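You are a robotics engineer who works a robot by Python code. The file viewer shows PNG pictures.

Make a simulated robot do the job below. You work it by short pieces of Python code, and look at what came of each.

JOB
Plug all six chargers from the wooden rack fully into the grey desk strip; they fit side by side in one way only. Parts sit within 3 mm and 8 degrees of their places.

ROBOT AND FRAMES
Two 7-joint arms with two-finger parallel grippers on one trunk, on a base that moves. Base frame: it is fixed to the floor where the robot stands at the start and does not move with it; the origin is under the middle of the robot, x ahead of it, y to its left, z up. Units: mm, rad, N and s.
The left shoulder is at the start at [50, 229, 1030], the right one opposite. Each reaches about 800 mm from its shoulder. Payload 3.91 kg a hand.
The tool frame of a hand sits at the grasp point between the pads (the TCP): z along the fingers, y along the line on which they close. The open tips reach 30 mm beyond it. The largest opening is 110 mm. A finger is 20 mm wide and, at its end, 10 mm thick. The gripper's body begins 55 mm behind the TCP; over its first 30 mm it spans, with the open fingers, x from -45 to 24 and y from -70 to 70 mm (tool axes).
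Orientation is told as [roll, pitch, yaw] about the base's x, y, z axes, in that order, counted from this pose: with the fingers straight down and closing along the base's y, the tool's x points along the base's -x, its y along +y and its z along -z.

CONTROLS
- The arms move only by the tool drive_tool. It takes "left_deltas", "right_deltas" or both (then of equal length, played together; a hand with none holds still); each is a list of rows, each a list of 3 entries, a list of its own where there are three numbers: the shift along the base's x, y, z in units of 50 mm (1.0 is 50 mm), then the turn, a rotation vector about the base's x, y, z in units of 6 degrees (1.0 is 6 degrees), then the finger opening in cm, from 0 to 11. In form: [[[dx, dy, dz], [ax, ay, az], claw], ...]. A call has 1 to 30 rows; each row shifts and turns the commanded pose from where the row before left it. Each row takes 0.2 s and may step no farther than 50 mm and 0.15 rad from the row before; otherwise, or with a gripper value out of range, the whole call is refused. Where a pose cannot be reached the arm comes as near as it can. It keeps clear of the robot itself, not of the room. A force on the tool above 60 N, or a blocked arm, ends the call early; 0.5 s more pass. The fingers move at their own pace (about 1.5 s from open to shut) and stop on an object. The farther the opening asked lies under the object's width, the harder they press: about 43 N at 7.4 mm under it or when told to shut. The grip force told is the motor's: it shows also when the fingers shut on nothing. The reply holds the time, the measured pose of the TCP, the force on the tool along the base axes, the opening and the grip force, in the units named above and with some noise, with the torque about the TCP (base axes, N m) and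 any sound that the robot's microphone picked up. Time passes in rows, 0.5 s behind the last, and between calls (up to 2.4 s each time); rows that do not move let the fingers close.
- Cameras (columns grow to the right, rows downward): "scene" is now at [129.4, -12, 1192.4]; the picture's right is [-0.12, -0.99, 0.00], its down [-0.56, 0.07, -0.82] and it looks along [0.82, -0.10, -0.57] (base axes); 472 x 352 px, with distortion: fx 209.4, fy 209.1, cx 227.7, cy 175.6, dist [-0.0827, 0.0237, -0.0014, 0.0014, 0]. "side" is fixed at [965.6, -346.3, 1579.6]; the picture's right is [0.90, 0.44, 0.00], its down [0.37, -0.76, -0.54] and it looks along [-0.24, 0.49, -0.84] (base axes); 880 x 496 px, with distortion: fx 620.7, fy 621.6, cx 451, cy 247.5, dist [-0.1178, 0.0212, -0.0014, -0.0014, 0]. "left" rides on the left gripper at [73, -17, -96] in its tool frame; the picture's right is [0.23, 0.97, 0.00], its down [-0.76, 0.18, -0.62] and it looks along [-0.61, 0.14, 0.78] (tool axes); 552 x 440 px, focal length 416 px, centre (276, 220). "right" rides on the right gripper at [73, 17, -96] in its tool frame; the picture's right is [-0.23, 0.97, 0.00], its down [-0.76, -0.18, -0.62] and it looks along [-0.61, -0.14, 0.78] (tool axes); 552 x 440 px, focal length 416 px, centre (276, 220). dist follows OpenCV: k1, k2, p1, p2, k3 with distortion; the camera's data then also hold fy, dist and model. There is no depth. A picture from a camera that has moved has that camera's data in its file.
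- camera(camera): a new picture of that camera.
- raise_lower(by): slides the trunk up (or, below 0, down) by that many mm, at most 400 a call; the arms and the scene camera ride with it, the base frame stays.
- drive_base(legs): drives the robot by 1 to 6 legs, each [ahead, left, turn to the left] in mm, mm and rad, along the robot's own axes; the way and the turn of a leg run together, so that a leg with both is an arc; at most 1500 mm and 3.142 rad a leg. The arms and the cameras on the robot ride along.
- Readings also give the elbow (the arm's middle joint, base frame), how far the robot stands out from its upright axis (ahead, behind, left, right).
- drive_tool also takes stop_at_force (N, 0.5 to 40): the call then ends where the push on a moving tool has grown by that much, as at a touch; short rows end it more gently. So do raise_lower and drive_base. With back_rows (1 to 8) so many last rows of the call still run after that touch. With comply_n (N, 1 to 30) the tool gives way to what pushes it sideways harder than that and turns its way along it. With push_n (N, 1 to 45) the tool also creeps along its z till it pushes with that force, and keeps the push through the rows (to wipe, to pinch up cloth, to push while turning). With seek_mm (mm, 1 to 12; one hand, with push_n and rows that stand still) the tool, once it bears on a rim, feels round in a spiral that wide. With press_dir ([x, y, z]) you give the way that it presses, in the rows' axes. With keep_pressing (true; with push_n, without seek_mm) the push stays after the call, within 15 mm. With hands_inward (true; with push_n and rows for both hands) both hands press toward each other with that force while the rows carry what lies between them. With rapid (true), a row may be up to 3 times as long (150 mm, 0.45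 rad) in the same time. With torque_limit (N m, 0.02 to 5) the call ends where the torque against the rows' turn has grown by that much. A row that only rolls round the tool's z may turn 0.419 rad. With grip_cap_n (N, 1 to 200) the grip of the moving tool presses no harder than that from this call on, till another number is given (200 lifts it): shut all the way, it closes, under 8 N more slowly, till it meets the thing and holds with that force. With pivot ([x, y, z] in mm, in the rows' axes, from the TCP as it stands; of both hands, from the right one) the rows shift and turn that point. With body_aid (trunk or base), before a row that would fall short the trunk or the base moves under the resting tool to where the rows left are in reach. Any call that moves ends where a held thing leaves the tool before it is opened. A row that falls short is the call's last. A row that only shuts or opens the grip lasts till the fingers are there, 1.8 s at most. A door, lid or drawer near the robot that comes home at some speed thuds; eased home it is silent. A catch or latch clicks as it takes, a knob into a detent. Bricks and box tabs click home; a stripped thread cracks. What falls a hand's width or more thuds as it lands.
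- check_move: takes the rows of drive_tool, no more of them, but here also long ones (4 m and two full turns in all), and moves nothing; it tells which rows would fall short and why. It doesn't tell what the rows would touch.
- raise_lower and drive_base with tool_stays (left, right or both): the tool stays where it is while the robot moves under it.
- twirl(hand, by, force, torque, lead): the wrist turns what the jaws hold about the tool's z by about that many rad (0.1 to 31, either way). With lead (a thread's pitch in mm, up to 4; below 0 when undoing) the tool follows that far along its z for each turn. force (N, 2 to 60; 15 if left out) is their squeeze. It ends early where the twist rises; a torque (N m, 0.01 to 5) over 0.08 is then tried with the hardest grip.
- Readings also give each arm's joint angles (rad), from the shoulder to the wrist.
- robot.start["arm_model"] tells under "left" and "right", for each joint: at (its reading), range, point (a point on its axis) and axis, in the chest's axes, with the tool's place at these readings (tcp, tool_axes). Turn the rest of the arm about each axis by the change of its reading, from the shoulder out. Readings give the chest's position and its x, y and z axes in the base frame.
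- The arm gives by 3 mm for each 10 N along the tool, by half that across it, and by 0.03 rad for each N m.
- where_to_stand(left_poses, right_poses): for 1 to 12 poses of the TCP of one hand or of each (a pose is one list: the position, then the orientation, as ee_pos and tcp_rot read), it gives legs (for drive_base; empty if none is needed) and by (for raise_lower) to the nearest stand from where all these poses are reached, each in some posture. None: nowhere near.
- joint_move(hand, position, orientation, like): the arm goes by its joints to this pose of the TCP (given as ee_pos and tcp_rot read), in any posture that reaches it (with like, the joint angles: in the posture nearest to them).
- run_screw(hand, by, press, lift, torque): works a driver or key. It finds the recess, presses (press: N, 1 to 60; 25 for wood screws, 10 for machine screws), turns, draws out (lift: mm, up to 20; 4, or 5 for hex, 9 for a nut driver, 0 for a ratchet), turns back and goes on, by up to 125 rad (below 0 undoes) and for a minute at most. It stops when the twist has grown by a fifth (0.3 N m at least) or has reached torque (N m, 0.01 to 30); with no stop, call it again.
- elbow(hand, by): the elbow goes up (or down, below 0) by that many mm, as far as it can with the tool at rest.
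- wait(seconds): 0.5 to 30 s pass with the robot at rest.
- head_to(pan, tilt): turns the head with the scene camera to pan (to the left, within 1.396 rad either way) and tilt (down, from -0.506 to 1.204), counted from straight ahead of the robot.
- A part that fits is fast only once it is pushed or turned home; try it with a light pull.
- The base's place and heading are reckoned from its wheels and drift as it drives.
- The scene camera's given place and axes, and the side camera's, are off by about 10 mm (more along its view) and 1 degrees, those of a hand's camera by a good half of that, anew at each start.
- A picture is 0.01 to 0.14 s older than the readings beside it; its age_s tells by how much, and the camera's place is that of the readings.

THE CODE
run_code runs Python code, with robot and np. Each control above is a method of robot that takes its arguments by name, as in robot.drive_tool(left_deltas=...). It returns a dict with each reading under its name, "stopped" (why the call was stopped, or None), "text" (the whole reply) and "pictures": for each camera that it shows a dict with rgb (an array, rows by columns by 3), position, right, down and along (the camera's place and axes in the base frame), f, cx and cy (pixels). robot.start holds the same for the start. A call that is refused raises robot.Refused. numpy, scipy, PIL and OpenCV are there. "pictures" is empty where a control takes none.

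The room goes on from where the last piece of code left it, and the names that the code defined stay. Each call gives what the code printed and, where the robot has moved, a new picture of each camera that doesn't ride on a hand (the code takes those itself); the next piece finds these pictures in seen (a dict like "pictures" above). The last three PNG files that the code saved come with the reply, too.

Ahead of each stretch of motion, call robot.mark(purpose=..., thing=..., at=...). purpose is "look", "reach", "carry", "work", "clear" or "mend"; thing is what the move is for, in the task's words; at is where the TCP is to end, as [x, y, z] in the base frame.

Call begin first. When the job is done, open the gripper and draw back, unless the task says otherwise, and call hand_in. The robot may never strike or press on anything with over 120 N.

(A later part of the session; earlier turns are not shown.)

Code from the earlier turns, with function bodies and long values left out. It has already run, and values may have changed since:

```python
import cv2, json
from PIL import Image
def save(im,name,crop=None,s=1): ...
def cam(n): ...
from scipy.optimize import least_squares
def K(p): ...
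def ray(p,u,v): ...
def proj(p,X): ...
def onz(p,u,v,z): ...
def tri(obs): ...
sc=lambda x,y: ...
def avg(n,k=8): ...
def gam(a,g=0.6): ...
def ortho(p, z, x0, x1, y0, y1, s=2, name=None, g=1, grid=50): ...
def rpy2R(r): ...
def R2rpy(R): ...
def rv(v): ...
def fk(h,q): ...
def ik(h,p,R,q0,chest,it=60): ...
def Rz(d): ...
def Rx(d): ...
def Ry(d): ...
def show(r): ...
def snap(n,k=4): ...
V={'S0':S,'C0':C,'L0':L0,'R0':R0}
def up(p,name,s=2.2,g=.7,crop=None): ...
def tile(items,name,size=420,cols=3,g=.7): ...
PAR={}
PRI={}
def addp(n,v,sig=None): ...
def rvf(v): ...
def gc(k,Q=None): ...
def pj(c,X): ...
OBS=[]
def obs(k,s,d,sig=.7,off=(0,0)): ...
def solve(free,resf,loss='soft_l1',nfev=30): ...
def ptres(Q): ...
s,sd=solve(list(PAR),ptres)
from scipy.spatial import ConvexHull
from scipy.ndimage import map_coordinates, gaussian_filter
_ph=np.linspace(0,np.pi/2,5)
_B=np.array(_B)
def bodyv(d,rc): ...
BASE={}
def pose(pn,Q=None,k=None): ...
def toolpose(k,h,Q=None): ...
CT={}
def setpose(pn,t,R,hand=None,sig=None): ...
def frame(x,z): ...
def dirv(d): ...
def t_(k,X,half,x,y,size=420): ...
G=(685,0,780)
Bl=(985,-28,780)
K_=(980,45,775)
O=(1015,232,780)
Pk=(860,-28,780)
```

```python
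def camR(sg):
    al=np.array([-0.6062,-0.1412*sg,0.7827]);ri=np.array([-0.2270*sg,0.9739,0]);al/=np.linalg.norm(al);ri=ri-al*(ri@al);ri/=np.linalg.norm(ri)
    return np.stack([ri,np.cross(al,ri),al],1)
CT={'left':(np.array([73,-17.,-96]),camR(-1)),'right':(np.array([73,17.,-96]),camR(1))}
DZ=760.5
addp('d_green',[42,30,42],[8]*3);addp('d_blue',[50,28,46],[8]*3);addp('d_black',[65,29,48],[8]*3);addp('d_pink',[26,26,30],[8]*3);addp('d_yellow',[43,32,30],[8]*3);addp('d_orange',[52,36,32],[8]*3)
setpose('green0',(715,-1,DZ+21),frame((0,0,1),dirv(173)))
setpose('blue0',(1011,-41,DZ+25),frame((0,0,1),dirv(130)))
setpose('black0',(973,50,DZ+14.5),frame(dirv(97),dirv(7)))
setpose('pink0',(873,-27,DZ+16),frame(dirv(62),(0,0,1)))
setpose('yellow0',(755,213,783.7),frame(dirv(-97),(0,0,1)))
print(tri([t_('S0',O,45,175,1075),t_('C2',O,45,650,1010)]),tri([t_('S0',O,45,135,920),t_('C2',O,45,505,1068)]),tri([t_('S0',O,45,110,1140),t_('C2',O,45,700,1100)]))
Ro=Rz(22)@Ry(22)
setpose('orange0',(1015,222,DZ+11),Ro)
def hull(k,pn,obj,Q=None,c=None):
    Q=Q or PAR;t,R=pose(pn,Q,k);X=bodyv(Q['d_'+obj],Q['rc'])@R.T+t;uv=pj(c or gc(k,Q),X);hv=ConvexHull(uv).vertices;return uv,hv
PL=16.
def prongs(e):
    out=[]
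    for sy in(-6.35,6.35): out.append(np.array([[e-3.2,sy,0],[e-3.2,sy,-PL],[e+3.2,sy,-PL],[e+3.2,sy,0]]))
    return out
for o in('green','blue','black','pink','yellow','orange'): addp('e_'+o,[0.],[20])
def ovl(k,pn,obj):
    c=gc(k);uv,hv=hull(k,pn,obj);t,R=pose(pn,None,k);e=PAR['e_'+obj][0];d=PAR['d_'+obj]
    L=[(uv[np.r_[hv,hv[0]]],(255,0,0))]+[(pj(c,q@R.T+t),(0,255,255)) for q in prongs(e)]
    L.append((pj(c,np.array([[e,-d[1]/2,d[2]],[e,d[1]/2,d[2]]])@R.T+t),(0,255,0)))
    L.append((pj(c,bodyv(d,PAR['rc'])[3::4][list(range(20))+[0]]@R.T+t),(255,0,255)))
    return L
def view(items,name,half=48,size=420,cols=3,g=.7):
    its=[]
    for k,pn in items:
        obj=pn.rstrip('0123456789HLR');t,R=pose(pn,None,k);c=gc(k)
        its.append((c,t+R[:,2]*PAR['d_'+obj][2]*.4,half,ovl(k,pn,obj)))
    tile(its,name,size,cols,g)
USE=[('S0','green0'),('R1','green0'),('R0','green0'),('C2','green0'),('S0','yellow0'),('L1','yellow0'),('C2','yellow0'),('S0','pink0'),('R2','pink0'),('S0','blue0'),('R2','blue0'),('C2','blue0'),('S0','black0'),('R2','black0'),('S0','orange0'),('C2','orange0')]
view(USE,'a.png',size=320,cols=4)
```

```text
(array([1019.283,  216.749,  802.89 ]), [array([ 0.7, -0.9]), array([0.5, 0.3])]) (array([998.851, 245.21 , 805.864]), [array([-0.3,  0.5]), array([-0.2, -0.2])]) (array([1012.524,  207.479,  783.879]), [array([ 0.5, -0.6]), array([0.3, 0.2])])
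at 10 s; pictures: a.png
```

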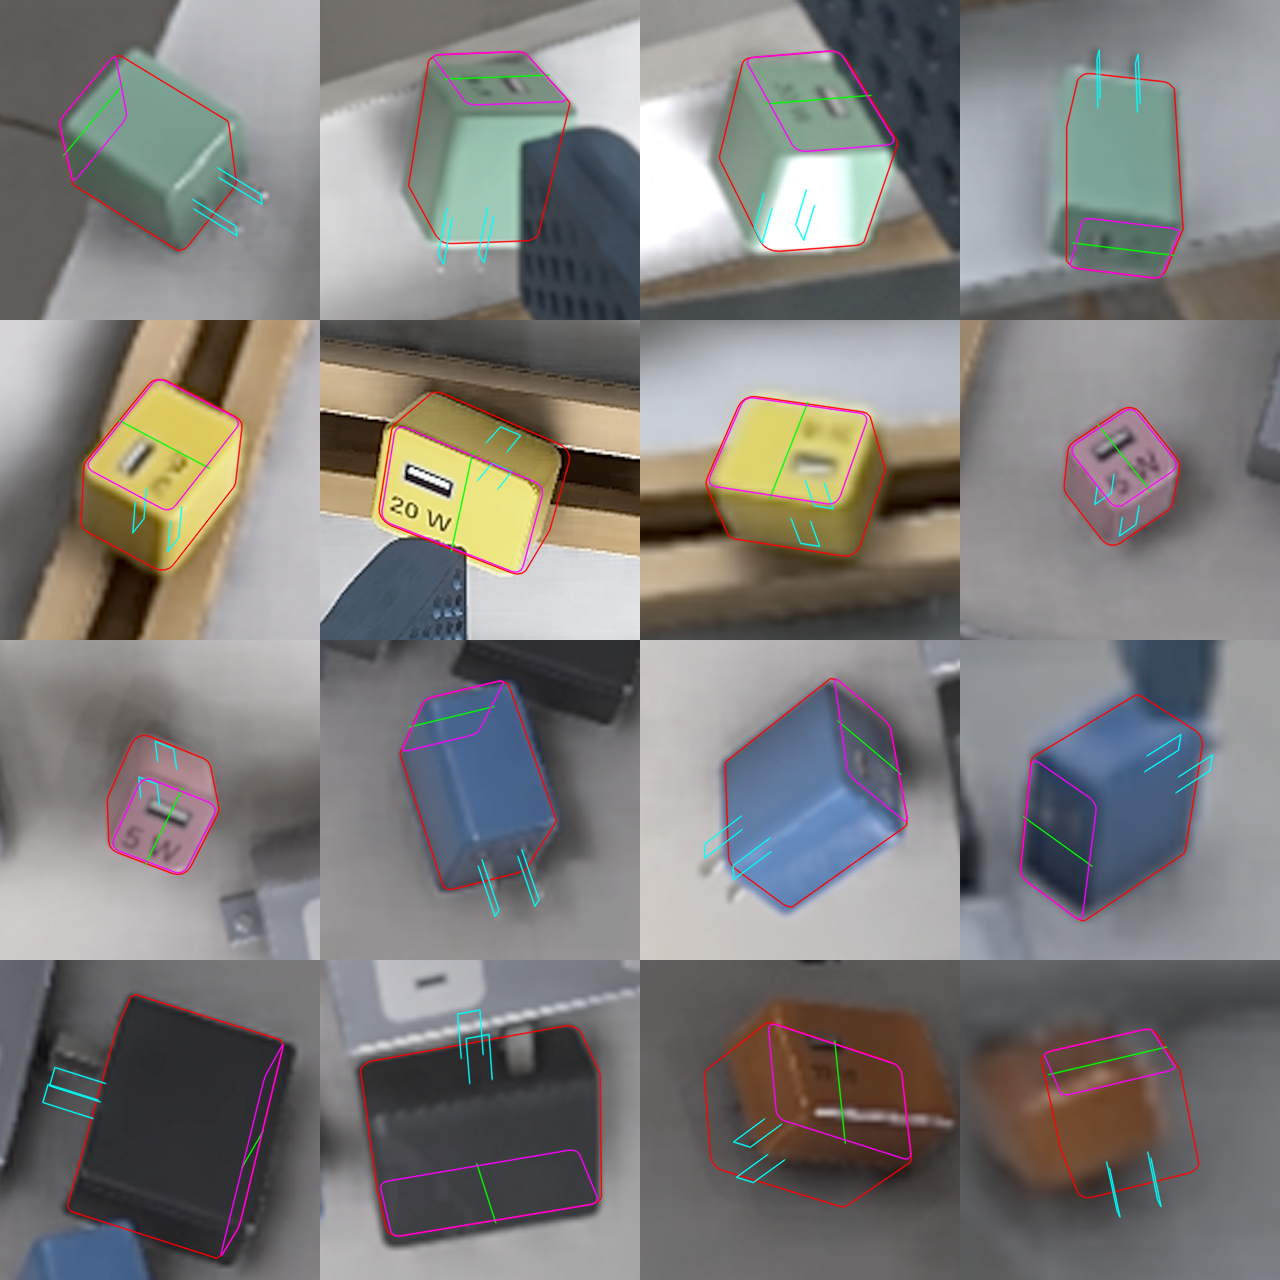

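```python
Ro=Rz(38)@Ry(26); setpose('orange0',np.array([1009,231,804.5])+Ro@np.array([26,0,-25]),Ro); addp('d_orange',[52,36,25],[8]*3)
def fingerpts(w,sg):
    return np.array([[x,sg*(w/2+y),z] for x in(-10,10) for y,z in((0,30),(10,30),(0,-55),(20,-55),(17,0))])
def handmask(k):
    p=V[k];m=np.zeros(p['rgb'].shape[:2],np.uint8)
    if p['name'] in('left','right'):
        h=p['name'];c=gc(k);tp,tR=toolpose(k,h);w=p.get('w',110)
        if p.get('fmask',True):
          for sg in(-1,1):
            uv=pj(c,fingerpts(w,sg)@tR.T+tp);cv2.fillConvexPoly(m,cv2.convexHull(uv.round().astype(np.int32)),1)
        a,b=(299,381) if h=='left' else (371,288)
        cv2.fillConvexPoly(m,np.array([[0,a],[552,b],[552,440],[0,440]]),1)
        m=cv2.dilate(m,np.ones((2*p.get('dil',4)+1,)*2,np.uint8))
    for poly in p.get('excl',[]): cv2.fillPoly(m,[np.array(poly).round().astype(np.int32)],1)
    m[:3]=1;m[-3:]=1;m[:,:3]=1;m[:,-3:]=1
    return m
def lab(k):
    p=V[k]
    if 'lab' not in p:
        L=cv2.cvtColor(p['rgb'].astype(np.float32)/255,cv2.COLOR_RGB2Lab);p['lab']=np.stack([gaussian_filter(L[...,i],.6) for i in range(3)],-1)
    return p['lab']
def search(k,pts,nrm,rad,wts=(1,1,1),pol=0,thr=1.2):
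    L=lab(k);m=handmask(k);ts=np.arange(-rad-1,rad+1.01,.25)
    Pp=pts[:,None]+nrm[:,None]*ts[None,:,None]
    prof=np.stack([map_coordinates(L[...,i],[Pp[...,1],Pp[...,0]],order=1,mode='nearest')*wts[i] for i in range(3)],-1)
    dg=(prof[:,4:]-prof[:,:-4]);tt=ts[2:-2]
    g=np.linalg.norm(dg,axis=2) if pol==0 else np.maximum(0,pol*dg[...,0])
    sc_=g*np.exp(-.5*(tt/(rad*1.0))**2)
    j=sc_.argmax(1);out=np.zeros(len(pts));ok=np.zeros(len(pts),bool)
    for i in range(len(pts)):
        a=j[i]
        while 0<a<len(tt)-1 and max(g[i,a-1],g[i,a+1])>g[i,a]: a+=1 if g[i,a+1]>g[i,a-1] else -1
        if a<=1 or a>=len(tt)-2 or g[i,a]<thr: continue
        lo,hi=max(0,a-4),min(len(tt),a+5);w=np.maximum(0,g[i,lo:hi]-.6*g[i,a]);out[i]=(w*tt[lo:hi]).sum()/w.sum()
        q=(pts[i]+nrm[i]*out[i]).round().astype(int);q0=pts[i].round().astype(int)
        ok[i]=all(0<=z[0]<m.shape[1] and 0<=z[1]<m.shape[0] and not m[z[1],z[0]] for z in(q,q0))
    return pts+nrm*out[:,None],ok
def oname(pn): return pn.rstrip('0123456789HLR')
def measure(k,pn,rad,step=2.):
    obj=oname(pn);uv,hv=hull(k,pn,obj);I=[];J=[];T=[];N=[]
    acc=0
    for a,b in zip(hv,np.roll(hv,-1)):
        d=uv[b]-uv[a];l=np.linalg.norm(d)
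        while acc<l: I.append(a);J.append(b);T.append(acc/l);N.append([d[1]/l,-d[0]/l]);acc+=step
        acc-=l
    I,J,T,N=map(np.array,(I,J,T,N));pts=uv[I]*(1-T[:,None])+uv[J]*T[:,None]
    tg,ok=search(k,pts,N,rad,(1,1,1) if obj=='black' else (.35,1,1))
    return dict(k=k,pn=pn,obj=obj,I=I[ok],J=J[ok],T=T[ok,None],N=N[ok],tg=tg[ok],sig={'side':.7,'scene':1.2,'left':1.,'right':1.}[V[k]['name']])
def edgeres(M,Q,cs):
    out=[]
    for m in M:
        t,R=pose(m['pn'],Q,m['k']);B=bodyv(Q['d_'+m['obj']],Q['rc']);X=(B[m['I']]*(1-m['T'])+B[m['J']]*m['T'])@R.T+t
        out.append(((pj(cs[m['k']],X)-m['tg'])*m['N']).sum(1)/m['sig'])
    return out
addp('dz',[DZ],[10])
def restres(Q,names):
    out=[];dz=Q['dz'][0]
    for pn in names:
        t,R=pose(pn,Q);d=Q['d_'+oname(pn)]
        if pn in('green0','blue0'): out+=[R[0,0]/.003,R[1,0]/.003,(t[2]-d[0]/2-dz)/.3]
        if pn=='black0': out+=[R[0,1]/.003,R[1,1]/.003,(t[2]-d[1]/2-dz)/.3]
        if pn=='pink0': out+=[R[0,2]/.01,R[1,2]/.01,(t[2]-PL-dz)/1]
        if pn=='yellow0': out+=[R[0,2]/.003,R[1,2]/.003,(t[2]-Q['p_rkFL'][2])/.5]
        if pn=='orange0': out+=[R[2,1]/.003,((bodyv(d,Q['rc'])@R.T+t)[:,2].min()-dz)/.3]
    return np.array(out)
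def fitobj(pn,use,rads=(4,2.5,2),free=None):
    for rad in rads:
        M=[measure(k,p_,rad) for k,p_ in use if p_==pn];cs={m['k']:gc(m['k']) for m in M}
        s,sd=solve(free or [pn,'d_'+oname(pn)],lambda Q:np.concatenate(edgeres(M,Q,cs)+[restres(Q,[pn])]),loss='cauchy',nfev=15)
    print(pn,PAR[pn],PAR['d_'+oname(pn)],[(m['k'],len(m['I']),round(float(np.median(np.abs(r)))*m['sig'],2)) for m,r in zip(M,edgeres(M,PAR,cs))])
    return sd
for o in('green','blue','black','pink','yellow','orange'): fitobj(o+'0',USE)
view(USE,'a.png',size=320,cols=4)
```

```text
green0 [716.747  -1.161 781.717   0.      0.     -0.037] [41.072 35.404 40.791] [('S0', 60, 0.35), ('R1', 80, 0.23), ('R0', 49, 0.71), ('C2', 50, 0.57)]
blue0 [1011.002  -42.335  787.37     0.       0.      -0.023] [50.895 29.905 45.698] [('S0', 67, 0.16), ('R2', 93, 0.2), ('C2', 32, 0.19)]
black0 [973.148  49.396 772.939  -0.001  -0.001   0.002] [64.796 34.649 51.98 ] [('S0', 83, 0.26), ('R2', 118, 0.15)]
pink0 [872.365 -27.297 776.512  -0.001   0.001  -0.024] [25.396 25.917 30.655] [('S0', 42, 0.15), ('R2', 70, 0.16)]
yellow0 [755.852 211.026 784.319   0.     -0.001  -0.005] [42.375 32.687 30.142] [('S0', 52, 0.27), ('L1', 114, 0.16), ('C2', 41, 0.53)]
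orange0 [1021.173  238.268  771.442    0.052   -0.071   -0.071] [54.904 40.027 27.757] [('S0', 48, 0.13), ('C2', 27, 0.34)]
at 10 s; pictures: a.png
```

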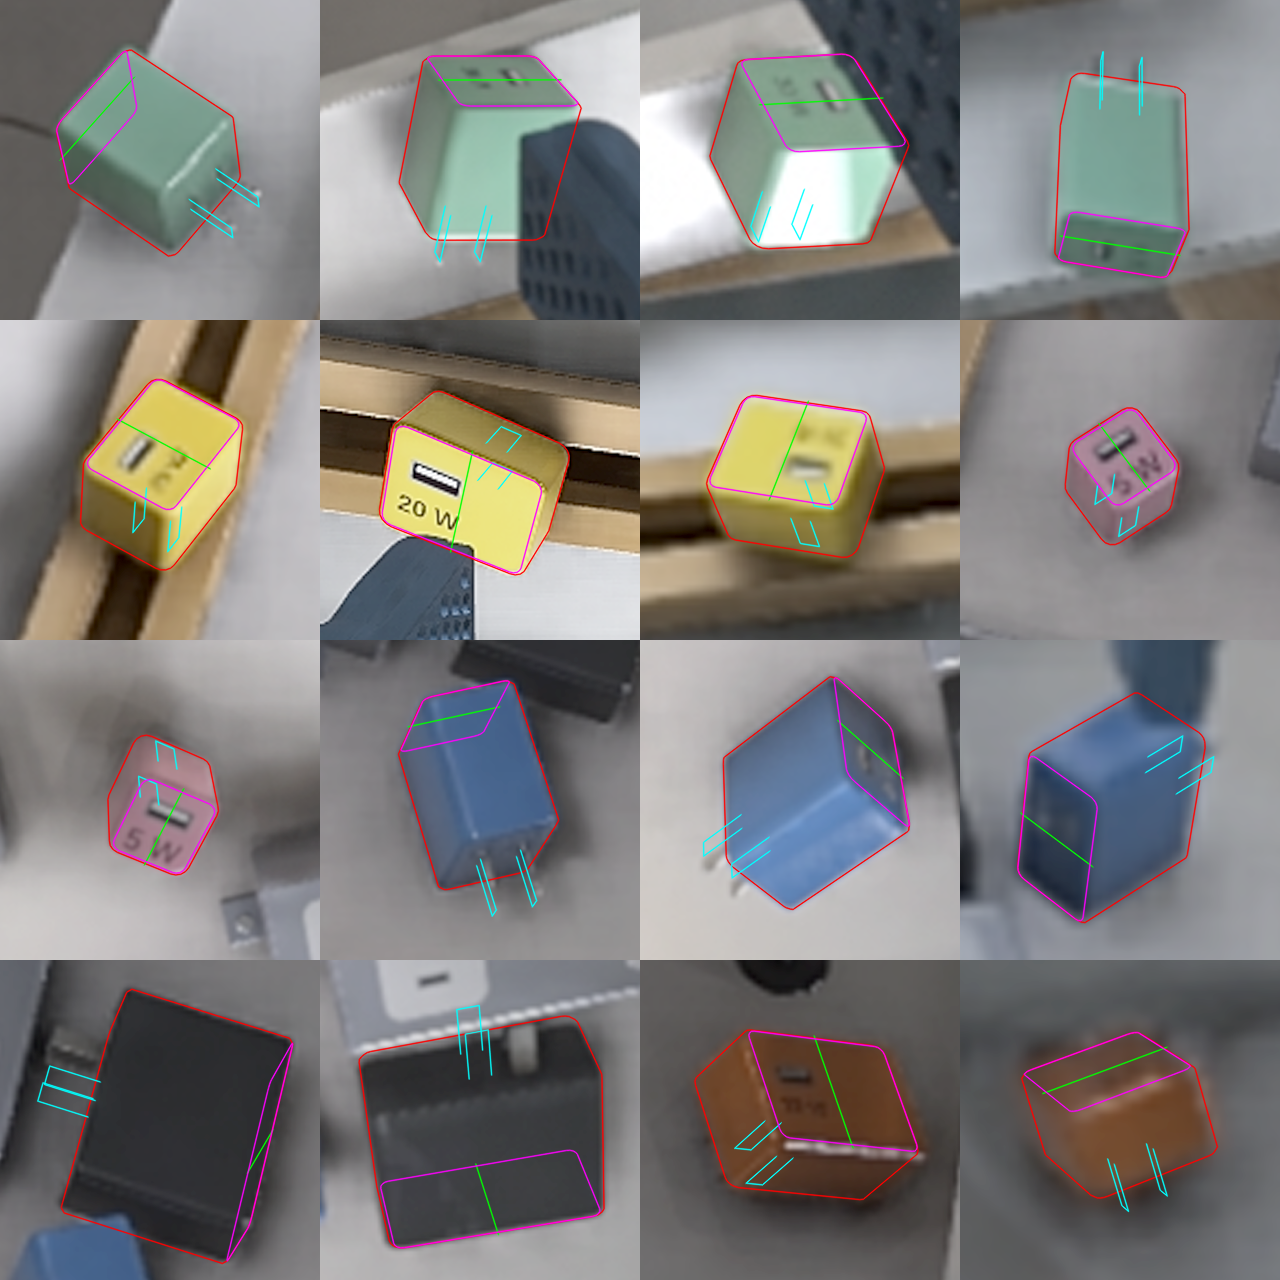

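```python
USE=[u for u in USE if u not in[('R0','green0')]]
ALL=[o+'0' for o in('green','blue','black','pink','yellow','orange')]
def joint(rad=2,extra=()):
    M=[measure(k,pn,rad) for k,pn in USE]
    def f(Q):
        cs={k:gc(k,Q) for k in set(m['k'] for m in M)}
        rr=restres(Q,ALL)
        return np.concatenate([x*.7 for x in edgeres(M,Q,cs)]+[np.tile(rr/3,12),ptres(Q),[(Q['dz'][0]-Q['p_corner'][2])/1.,(Q['dz'][0]-Q['p_grom'][2]+.5)/1.]])
    return solve([n for n in PAR if not n.startswith('e_')],f,loss='soft_l1',nfev=12)
import time;t0=time.time()
for i in range(2): s,sd=joint()
print(time.time()-t0)
for n in PAR:
    if not n.startswith('p_') or n.startswith('p_S'): print(n,PAR[n],sd.get(n,np.zeros(1)).round(2))
def faceview(k,pn,name=None,face='top',s=8,half=40,y=0):
    t,R=pose(pn,None,k);d=PAR['d_'+oname(pn)];c=gc(k);n=int(2*half*s)
    a,b=np.meshgrid((np.arange(n)-n/2)/s,(np.arange(n)-n/2)/s)
    X=np.stack([a,-b,np.full_like(a,d[2])],-1) if face=='top' else np.stack([a,np.full_like(a,y),-b],-1)
    uv=pj(c,X.reshape(-1,3)@R.T+t).reshape(n,n,2).astype(np.float32);im=gam(cv2.remap(c['rgb'],uv[...,0],uv[...,1],cv2.INTER_CUBIC),.6)
    for x in range(-int(half//5*5),int(half),5):
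        cv2.line(im,(int(n/2+x*s),0),(int(n/2+x*s),14 if x%10==0 else 7),(255,255,0));
        if x%10==0: cv2.putText(im,str(x),(int(n/2+x*s)-8,28),0,.4,(255,255,0))
        cv2.circle(im,(int(n/2+x*s),n//2),1,(0,255,255),-1)
    if face=='top': cv2.rectangle(im,(int(n/2-d[0]/2*s),int(n/2-d[1]/2*s)),(int(n/2+d[0]/2*s),int(n/2+d[1]/2*s)),(255,0,0))
    else: cv2.rectangle(im,(int(n/2-d[0]/2*s),int(n/2-d[2]*s)),(int(n/2+d[0]/2*s),n//2),(255,0,0));cv2.line(im,(0,int(n/2+PL*s)),(n,int(n/2+PL*s)),(255,0,0))
    cv2.putText(im,k+pn,(4,n-6),0,.5,(255,0,0));return im
def grid(ims,name,cols=3):
    ims=list(ims)
    while len(ims)%cols: ims.append(np.zeros_like(ims[0]))
    Image.fromarray(np.vstack([np.hstack(ims[i:i+cols]) for i in range(0,len(ims),cols)])).save(name)
kw=dict(s=6,half=35)
grid([faceview(k,pn,**kw) for k,pn in[('L1','yellow0'),('S0','orange0'),('R2','pink0'),('R0','green0'),('R2','blue0')]]+[faceview('R2','black0',face='side',y=sg*6.35,**kw) for sg in(1,-1)]+[faceview('R2','blue0',face='side',y=sg*6.35,**kw) for sg in(1,-1)],'a.png')
_=ortho(gc('S0'),PAR['p_S1'][2],850,960,10,360,3.5,'b.png',.7,10)
_=ortho(gc('L2'),PAR['p_S1'][2],850,960,200,360,6,'c.png',.7,10)
```

```text
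17.92546582221985
m_side [ 7.666 -4.575  0.713 -0.005  0.004 -0.017] [5.04 4.53 6.77 0.   0.   0.  ]
m_scene [  4.986 -14.194  -2.701  -0.002   0.005   0.011] [3.81 3.59 3.84 0.   0.01 0.  ]
m_left [-1.56  -2.691 -0.973 -0.009 -0.    -0.004] [3.94 3.49 3.44 0.   0.01 0.01]
m_right [ 1.493 -2.874  2.156 -0.013  0.002  0.012] [3.54 3.36 3.17 0.   0.   0.  ]
st0 [-4.08   0.298  0.005] [3.95 3.13 0.  ]
st1 [-2.709  0.399  0.003] [1.73 1.46 0.  ]
p_S2 [892.931 228.466 793.317] [3.61 3.74 4.33]
p_S5 [915.446  93.869 793.345] [3.62 3.57 4.33]
p_S4 [906.741 145.472 793.331] [3.61 3.61 4.33]
p_S3 [898.261 195.951 793.321] [3.61 3.7  4.33]
p_S1 [887.378 262.626 793.313] [3.63 3.83 4.33]
p_S6 [925.702  31.854 793.349] [3.65 3.59 4.33]
rc [4.863 0.553] [0.45 0.32]
d_green [41.091 34.834 39.857] [1.09 0.54 0.69]
d_blue [53.247 29.317 44.277] [0.93 0.55 0.66]
d_black [64.961 31.643 51.984] [0.71 0.81 0.66]
d_pink [25.635 26.066 28.856] [0.51 0.6  1.35]
d_yellow [42.561 32.993 28.203] [0.5  0.58 0.97]
d_orange [59.333 40.148 26.046] [1.42 0.88 1.14]
green0 [716.801   0.442 783.365  -0.      0.     -0.028] [3.35 3.55 4.36 0.   0.   0.01]
blue0 [1010.506  -40.92   789.595    0.       0.      -0.023] [4.08 3.89 4.34 0.   0.   0.01]
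black0 [972.141  49.344 778.209  -0.      0.     -0.001] [3.82 3.66 4.43 0.   0.   0.01]
pink0 [872.992 -26.275 779.241   0.001   0.     -0.026] [3.5  3.63 4.51 0.01 0.01 0.03]
yellow0 [755.75  211.434 786.462  -0.     -0.     -0.008] [3.32 3.56 4.35 0.   0.   0.01]
orange0 [1021.821  239.934  773.428    0.048   -0.065   -0.065] [4.15 4.11 4.55 0.02 0.03 0.03]
e_green [0.] [0.]
e_blue [0.] [0.]
e_black [0.] [0.]
e_pink [0.] [0.]
e_yellow [0.] [0.]
e_orange [0.] [0.]
dz [762.773] [4.5]
at 10 s; pictures: a.png, b.png, c.png
```

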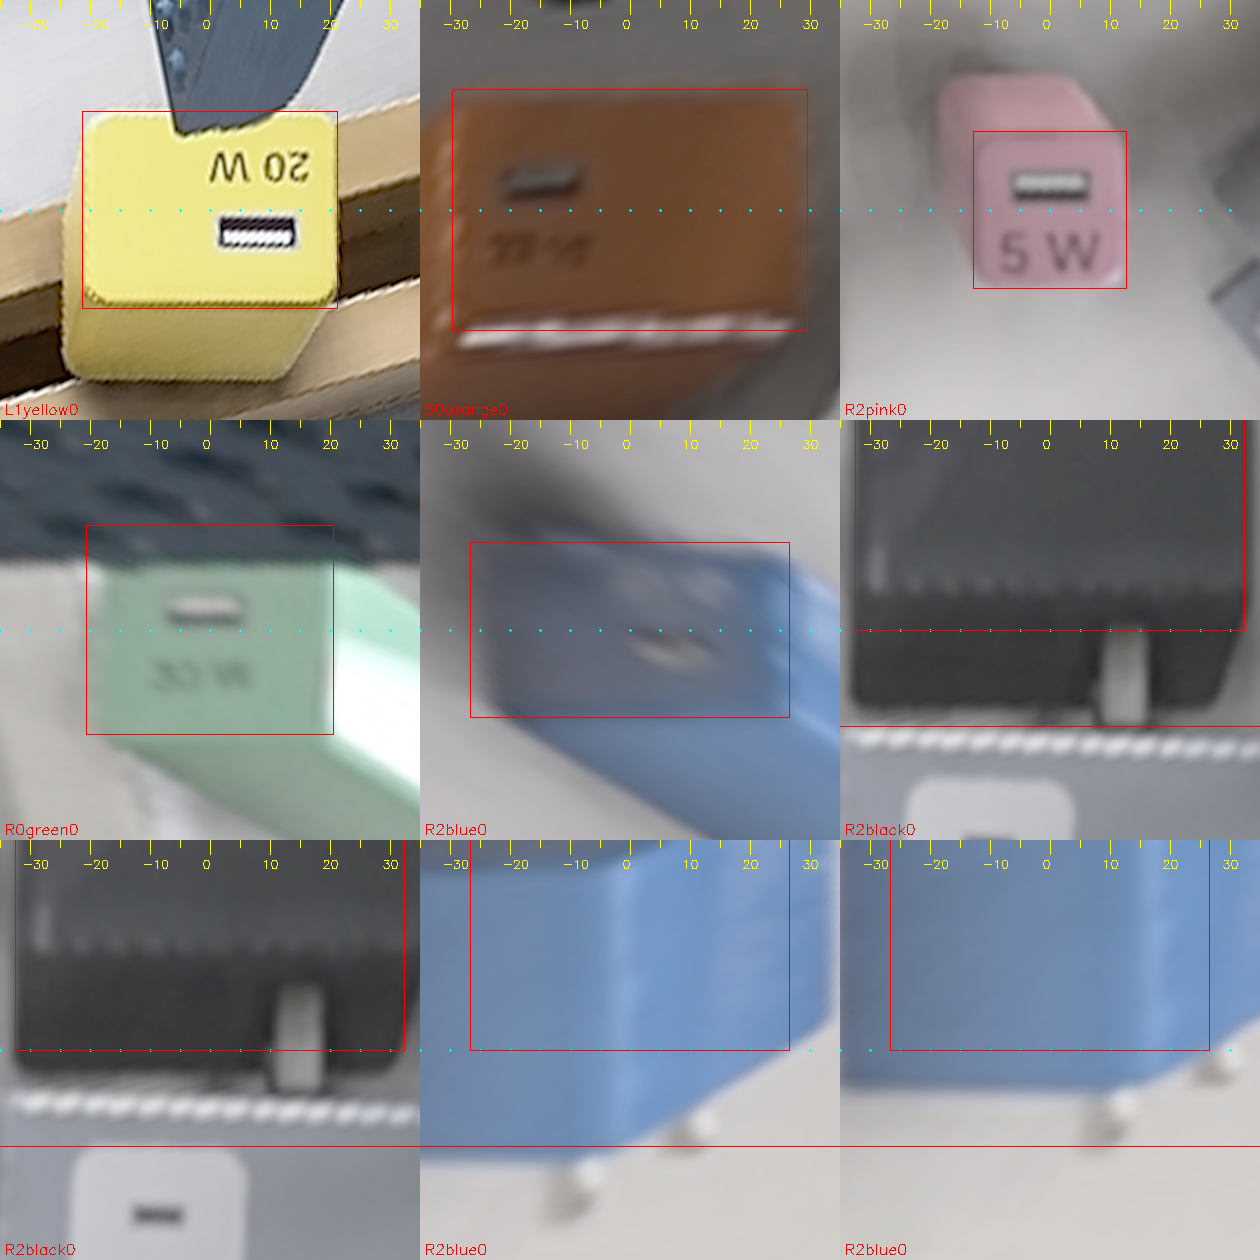

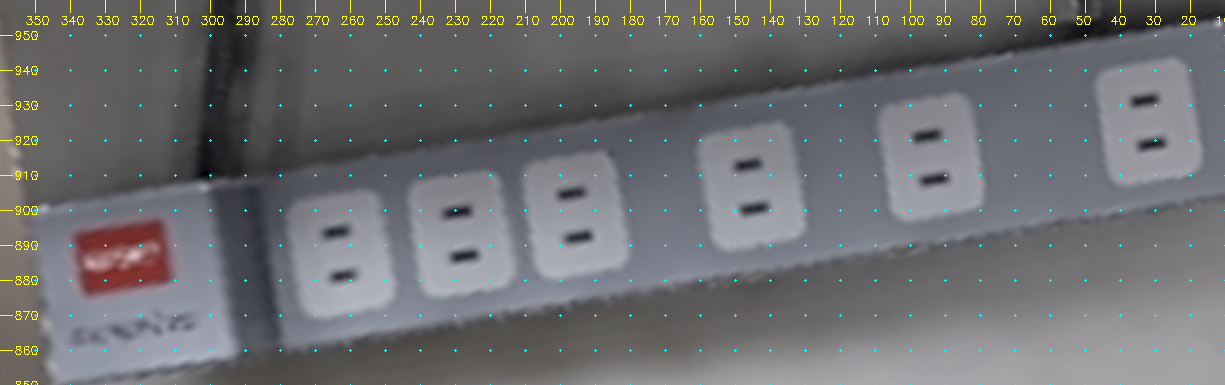

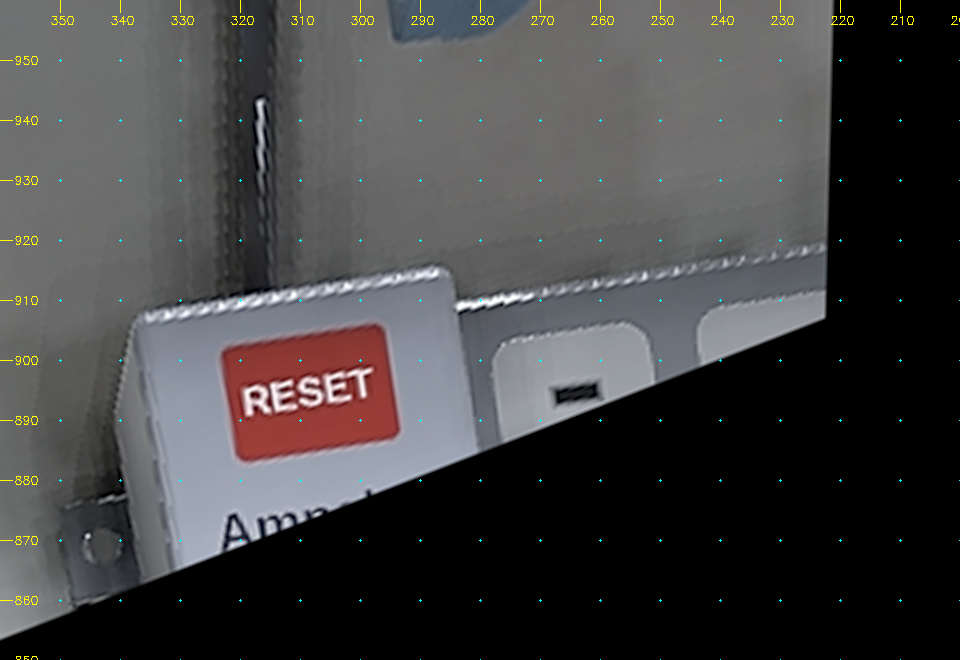

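```python
def tools_now(k=6):
    out={}
    for h in('left','right'):
        ps=[robot.camera(camera=h)['pictures'][h] for _ in range(k)]
        pos=np.mean([p['position'] for p in ps],0);M=np.mean([np.stack([p['right'],p['down'],p['along']],1) for p in ps],0)
        U,_,Wt=np.linalg.svd(M);tR=U@Wt@CT[h][1].T;out[h]=(pos-tR@CT[h][0],tR)
        out[h+'_sd']=np.std([p['position'] for p in ps],0)
    return out
T=tools_now();print(T, R2rpy(T['left'][1]),R2rpy(T['right'][1]))
V['S2']=snap('side',6);V['S2']['st']=2
def box(x0,x1,y0,y1,z0,z1): return np.array([[x,y,z] for x in(x0,x1) for y in(y0,y1) for z in(z0,z1)],float)
E_=[(0,1),(2,3),(4,5),(6,7),(0,2),(1,3),(4,6),(5,7),(0,4),(1,5),(2,6),(3,7)]
def cyl(r,z0,z1): a=np.linspace(0,2*np.pi,24);return [np.stack([r*np.cos(a),r*np.sin(a),np.full(24,z)],1) for z in(z0,z1)]
def handlines(h):
    L=[]
    b=box(-45,24,-70,70,-85,-55);L+=[(b[list(e)],(255,0,0)) for e in E_]
    b=box(-45,24,-70,70,-120,-85);L+=[(b[list(e)],(255,128,0)) for e in E_]
    b=box(-22,22,-22,22,-40,5)@CT[h][1].T+CT[h][0];L+=[(b[list(e)],(0,255,0)) for e in E_]
    L+=[(q,(255,255,0)) for q in cyl(45,-135,-190)]
    for sg in(-1,1):
        b=box(-10,10,55*sg,65*sg,-55,30);L+=[(b[list(e)],(0,255,255)) for e in E_]
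    return L
its=[]
for k,h in(('C2','right'),('C2','left'),('S2','right'),('S2','left')):
    c=gc(k);tp,tR=T[h];its.append((c,tp-tR[:,2]*100,190,[(pj(c,q@tR.T+tp),col) for q,col in handlines(h)]))
tile(its,'a.png',640,2,.55)
c=gc('C2');s_=gc('S0')
print('sill top front',[onz(s_,u/1.6,v/1.6,940).round() for u,v in [(1062,652),(1105,300),(1140,10)]])
save(gam(V['S0']['rgb'],.6),'b.png',(630,300,760,450),6)
save(gam(V['C1']['rgb'],.6),'c.png',(150,90,270,170),8)
```

```text
{'left': (array([868.437, 386.953, 973.798]), array([[-0.99 , -0.139,  0.   ],
       [-0.139,  0.99 , -0.   ],
       [-0.   , -0.   , -1.   ]])), 'left_sd': array([0., 0., 0.]), 'right': (array([ 795.81 ,  -41.819, 1030.023]), array([[-0.99 , -0.14 ,  0.002],
       [-0.14 ,  0.99 , -0.001],
       [-0.001, -0.001, -1.   ]])), 'right_sd': array([0., 0., 0.])} [-0.    -0.     0.139] [-0.001 -0.001  0.14 ]
sill top front [array([1091.,  -50.,  940.]), array([1039.,  260.,  940.]), array([977., 675., 940.])]
at 10 s; pictures: a.png, b.png, c.png
```

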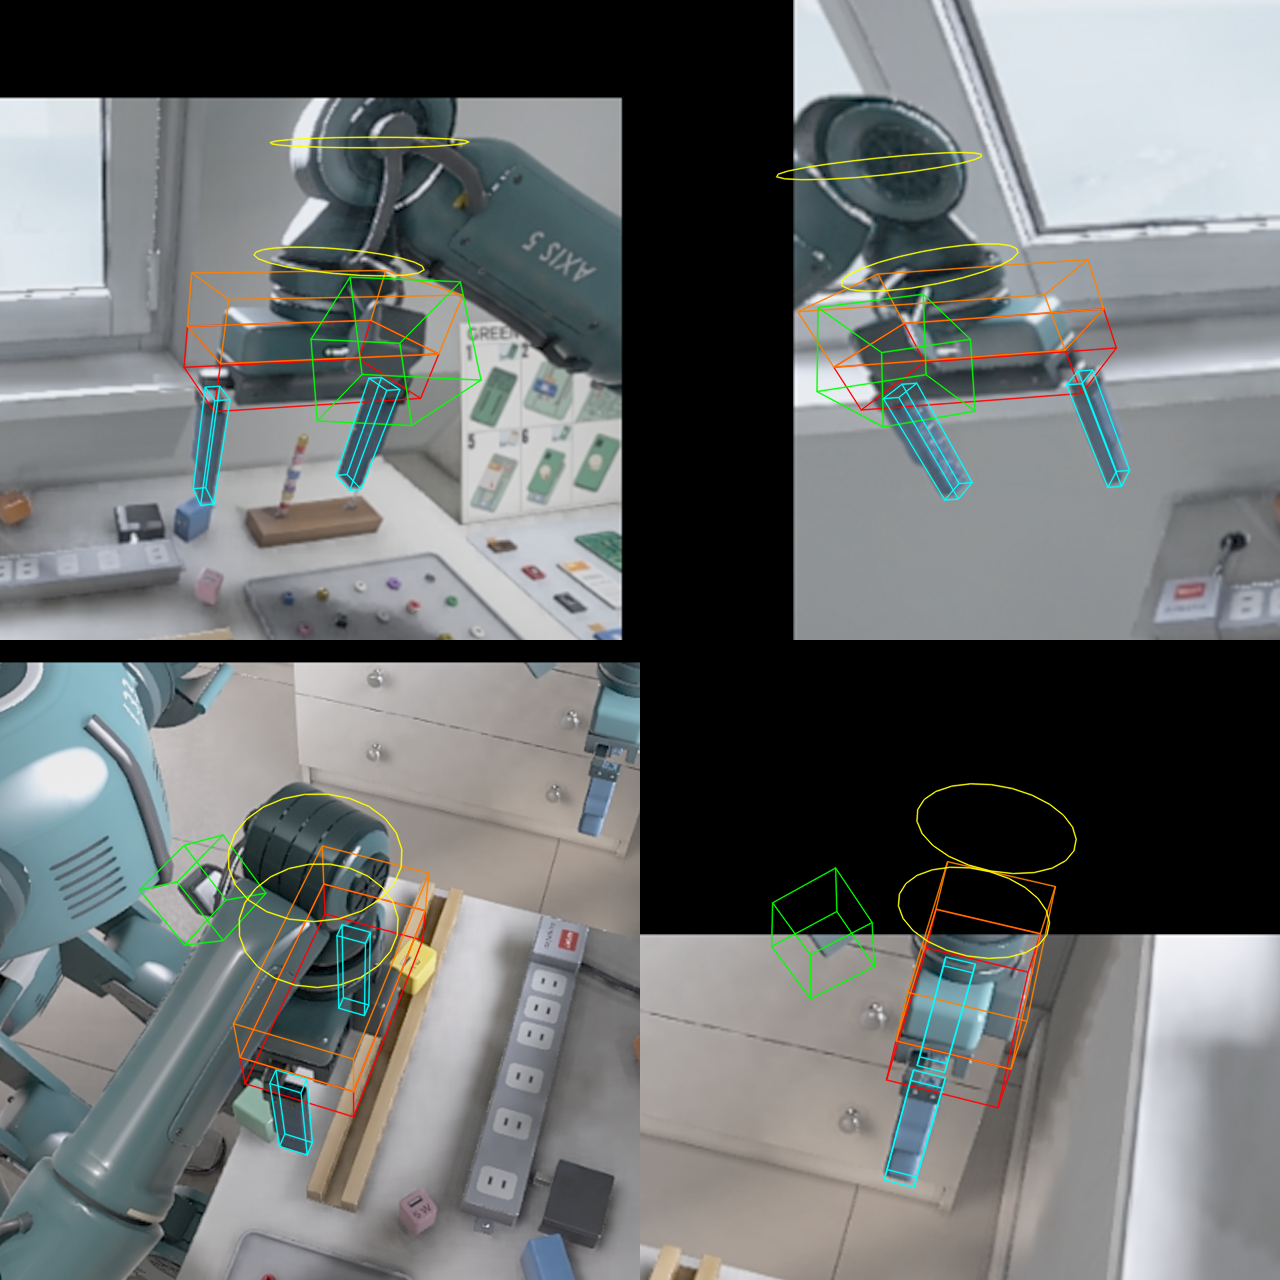

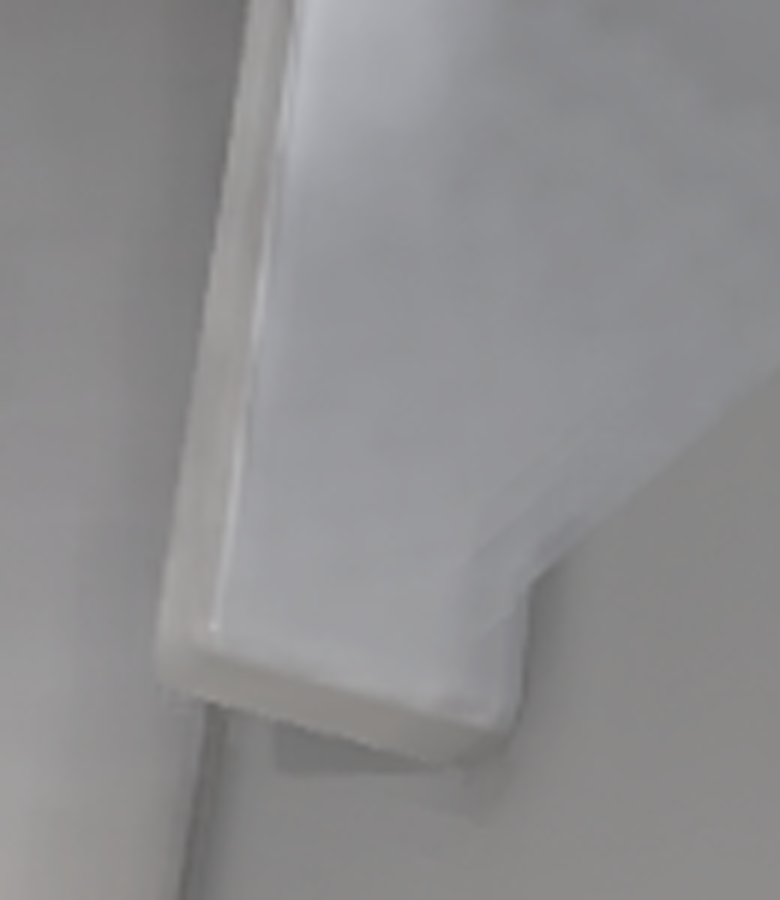

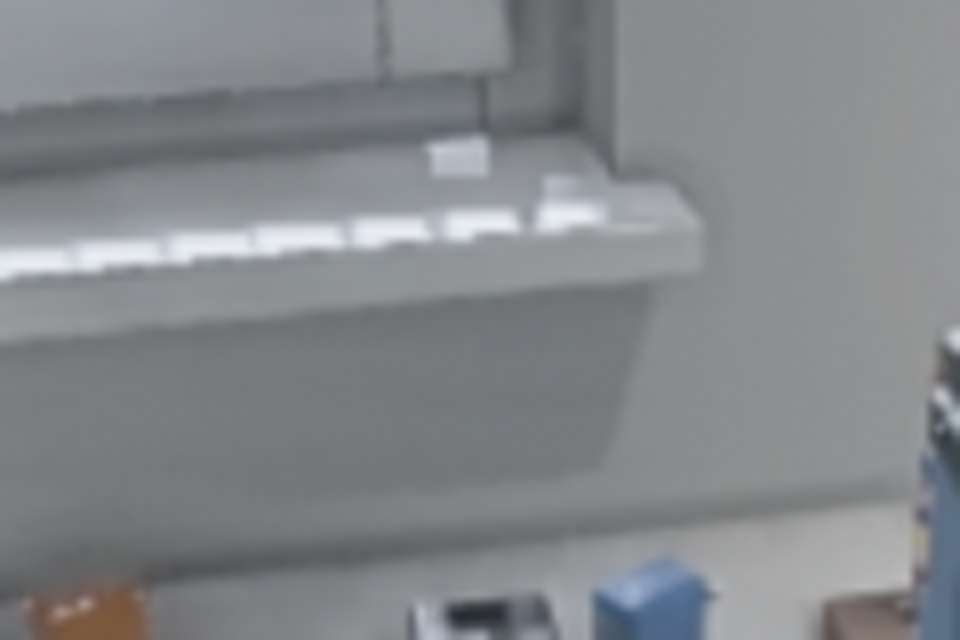

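```python
a=tri([(gc('S0'),630+(205+.5)/6-.5,300+(645+.5)/6-.5),(gc('C1'),150+700.5/8-.5,90+228.5/8-.5)]);print('sill top',a)
b=tri([(gc('S0'),630+(160+.5)/6-.5,300+(683+.5)/6-.5),(gc('C1'),150+700.5/8-.5,90+270.5/8-.5)]);print('sill bot',b)
Ss=np.array([PAR['p_S%d'%i] for i in range(1,7)]);U=Ss[5]-Ss[0];U[2]=0;U/=np.linalg.norm(U);N_=np.array([-U[1],U[0],0]);Z=np.array([0,0,1.])
YAW=np.degrees(np.arctan2(N_[1],N_[0]));print(U,N_,YAW)
Rs=np.stack([U,N_,Z],1);O1=np.r_[Ss[0][:2],0]
def loc(X): return (np.array(X)-O1)@Rs
print('sill',loc(a[0]),loc(b[0]),[loc(onz(gc('S0'),u/1.6,v/1.6,a[0][2])).round() for u,v in [(1062,652),(1105,300),(1140,10)]])
for n in('corner','rkFL','rkFR','rkNL','reset','pole','grom','screw','blue'): print(n,loc(PAR['p_'+n]).round(1))
for pn in ALL:
    t,R=pose(pn);d=PAR['d_'+oname(pn)];print(pn,loc(t+R[:,2]*d[2]/2).round(1),(Rs.T@R).T.round(2).tolist())
print('wood',[loc(onz(gc('R2'),u/2.2,v/2.2,790)).round() for u,v in[(470,447),(512,533)]])
print('tray',[loc(onz(gc('R2'),u/2.2,v/2.2,770)).round() for u,v in[(535,285),(450,10)]])
```

```text
sill top (array([1090.434,  -50.741,  946.388]), [array([ 0.7, -0.9]), array([0.3, 0.2])])
sill bot (array([1088.914,  -51.608,  926.534]), [array([ 1.1, -1.4]), array([0.5, 0.2])])
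[ 0.164 -0.986  0.   ] [0.986 0.164 0.   ] 9.429067438811831
sill [342.399 148.975 946.388] [343.005 147.333 926.534] [array([344., 148., 946.]), array([ 34., 147., 946.]), array([-382.,  154.,  946.])]
corner [-114.8 -246.3  763. ]
rkFL [-100.6 -116.   786.3]
rkFR [ 288.3 -116.9  786. ]
rkNL [ -99.5 -161.6  786.1]
reset [-47.9   9.1 809.8]
pole [425.3  38.6 922.4]
grom [-31.6 120.2 763.6]
screw [266.9  -0.4 770.3]
blue [380.  -80.6 774. ]
green0 [ 224.5 -230.2  783.4] [[0.0, 0.0, 1.0], [-0.95, 0.31, -0.0], [-0.31, -0.95, 0.0]]
blue0 [300.3  60.9 789.6] [[0.0, 0.0, 1.0], [-0.49, 0.87, 0.0], [-0.87, -0.49, 0.0]]
black0 [225.4  74.6 778.2] [[-1.0, 0.04, -0.0], [-0.0, 0.0, 1.0], [0.04, 1.0, -0.0]]
pink0 [282.7 -61.5 793.7] [[-0.78, 0.63, 0.0], [-0.63, -0.78, 0.0], [0.0, -0.0, 1.0]]
yellow0 [  28.9 -138.2  800.6] [[0.96, -0.29, 0.0], [0.29, 0.96, 0.0], [-0.0, -0.0, 1.0]]
orange0 [ 42.4 133.2 785.6] [[-0.39, 0.84, -0.36], [-0.91, -0.42, 0.0], [-0.15, 0.33, 0.93]]
wood [array([387.,  13., 790.]), array([386.,  68., 790.])]
tray [array([338., -46., 770.]), array([ 334., -155.,  770.])]
at 10 s; pictures: none, as the robot has not moved
```

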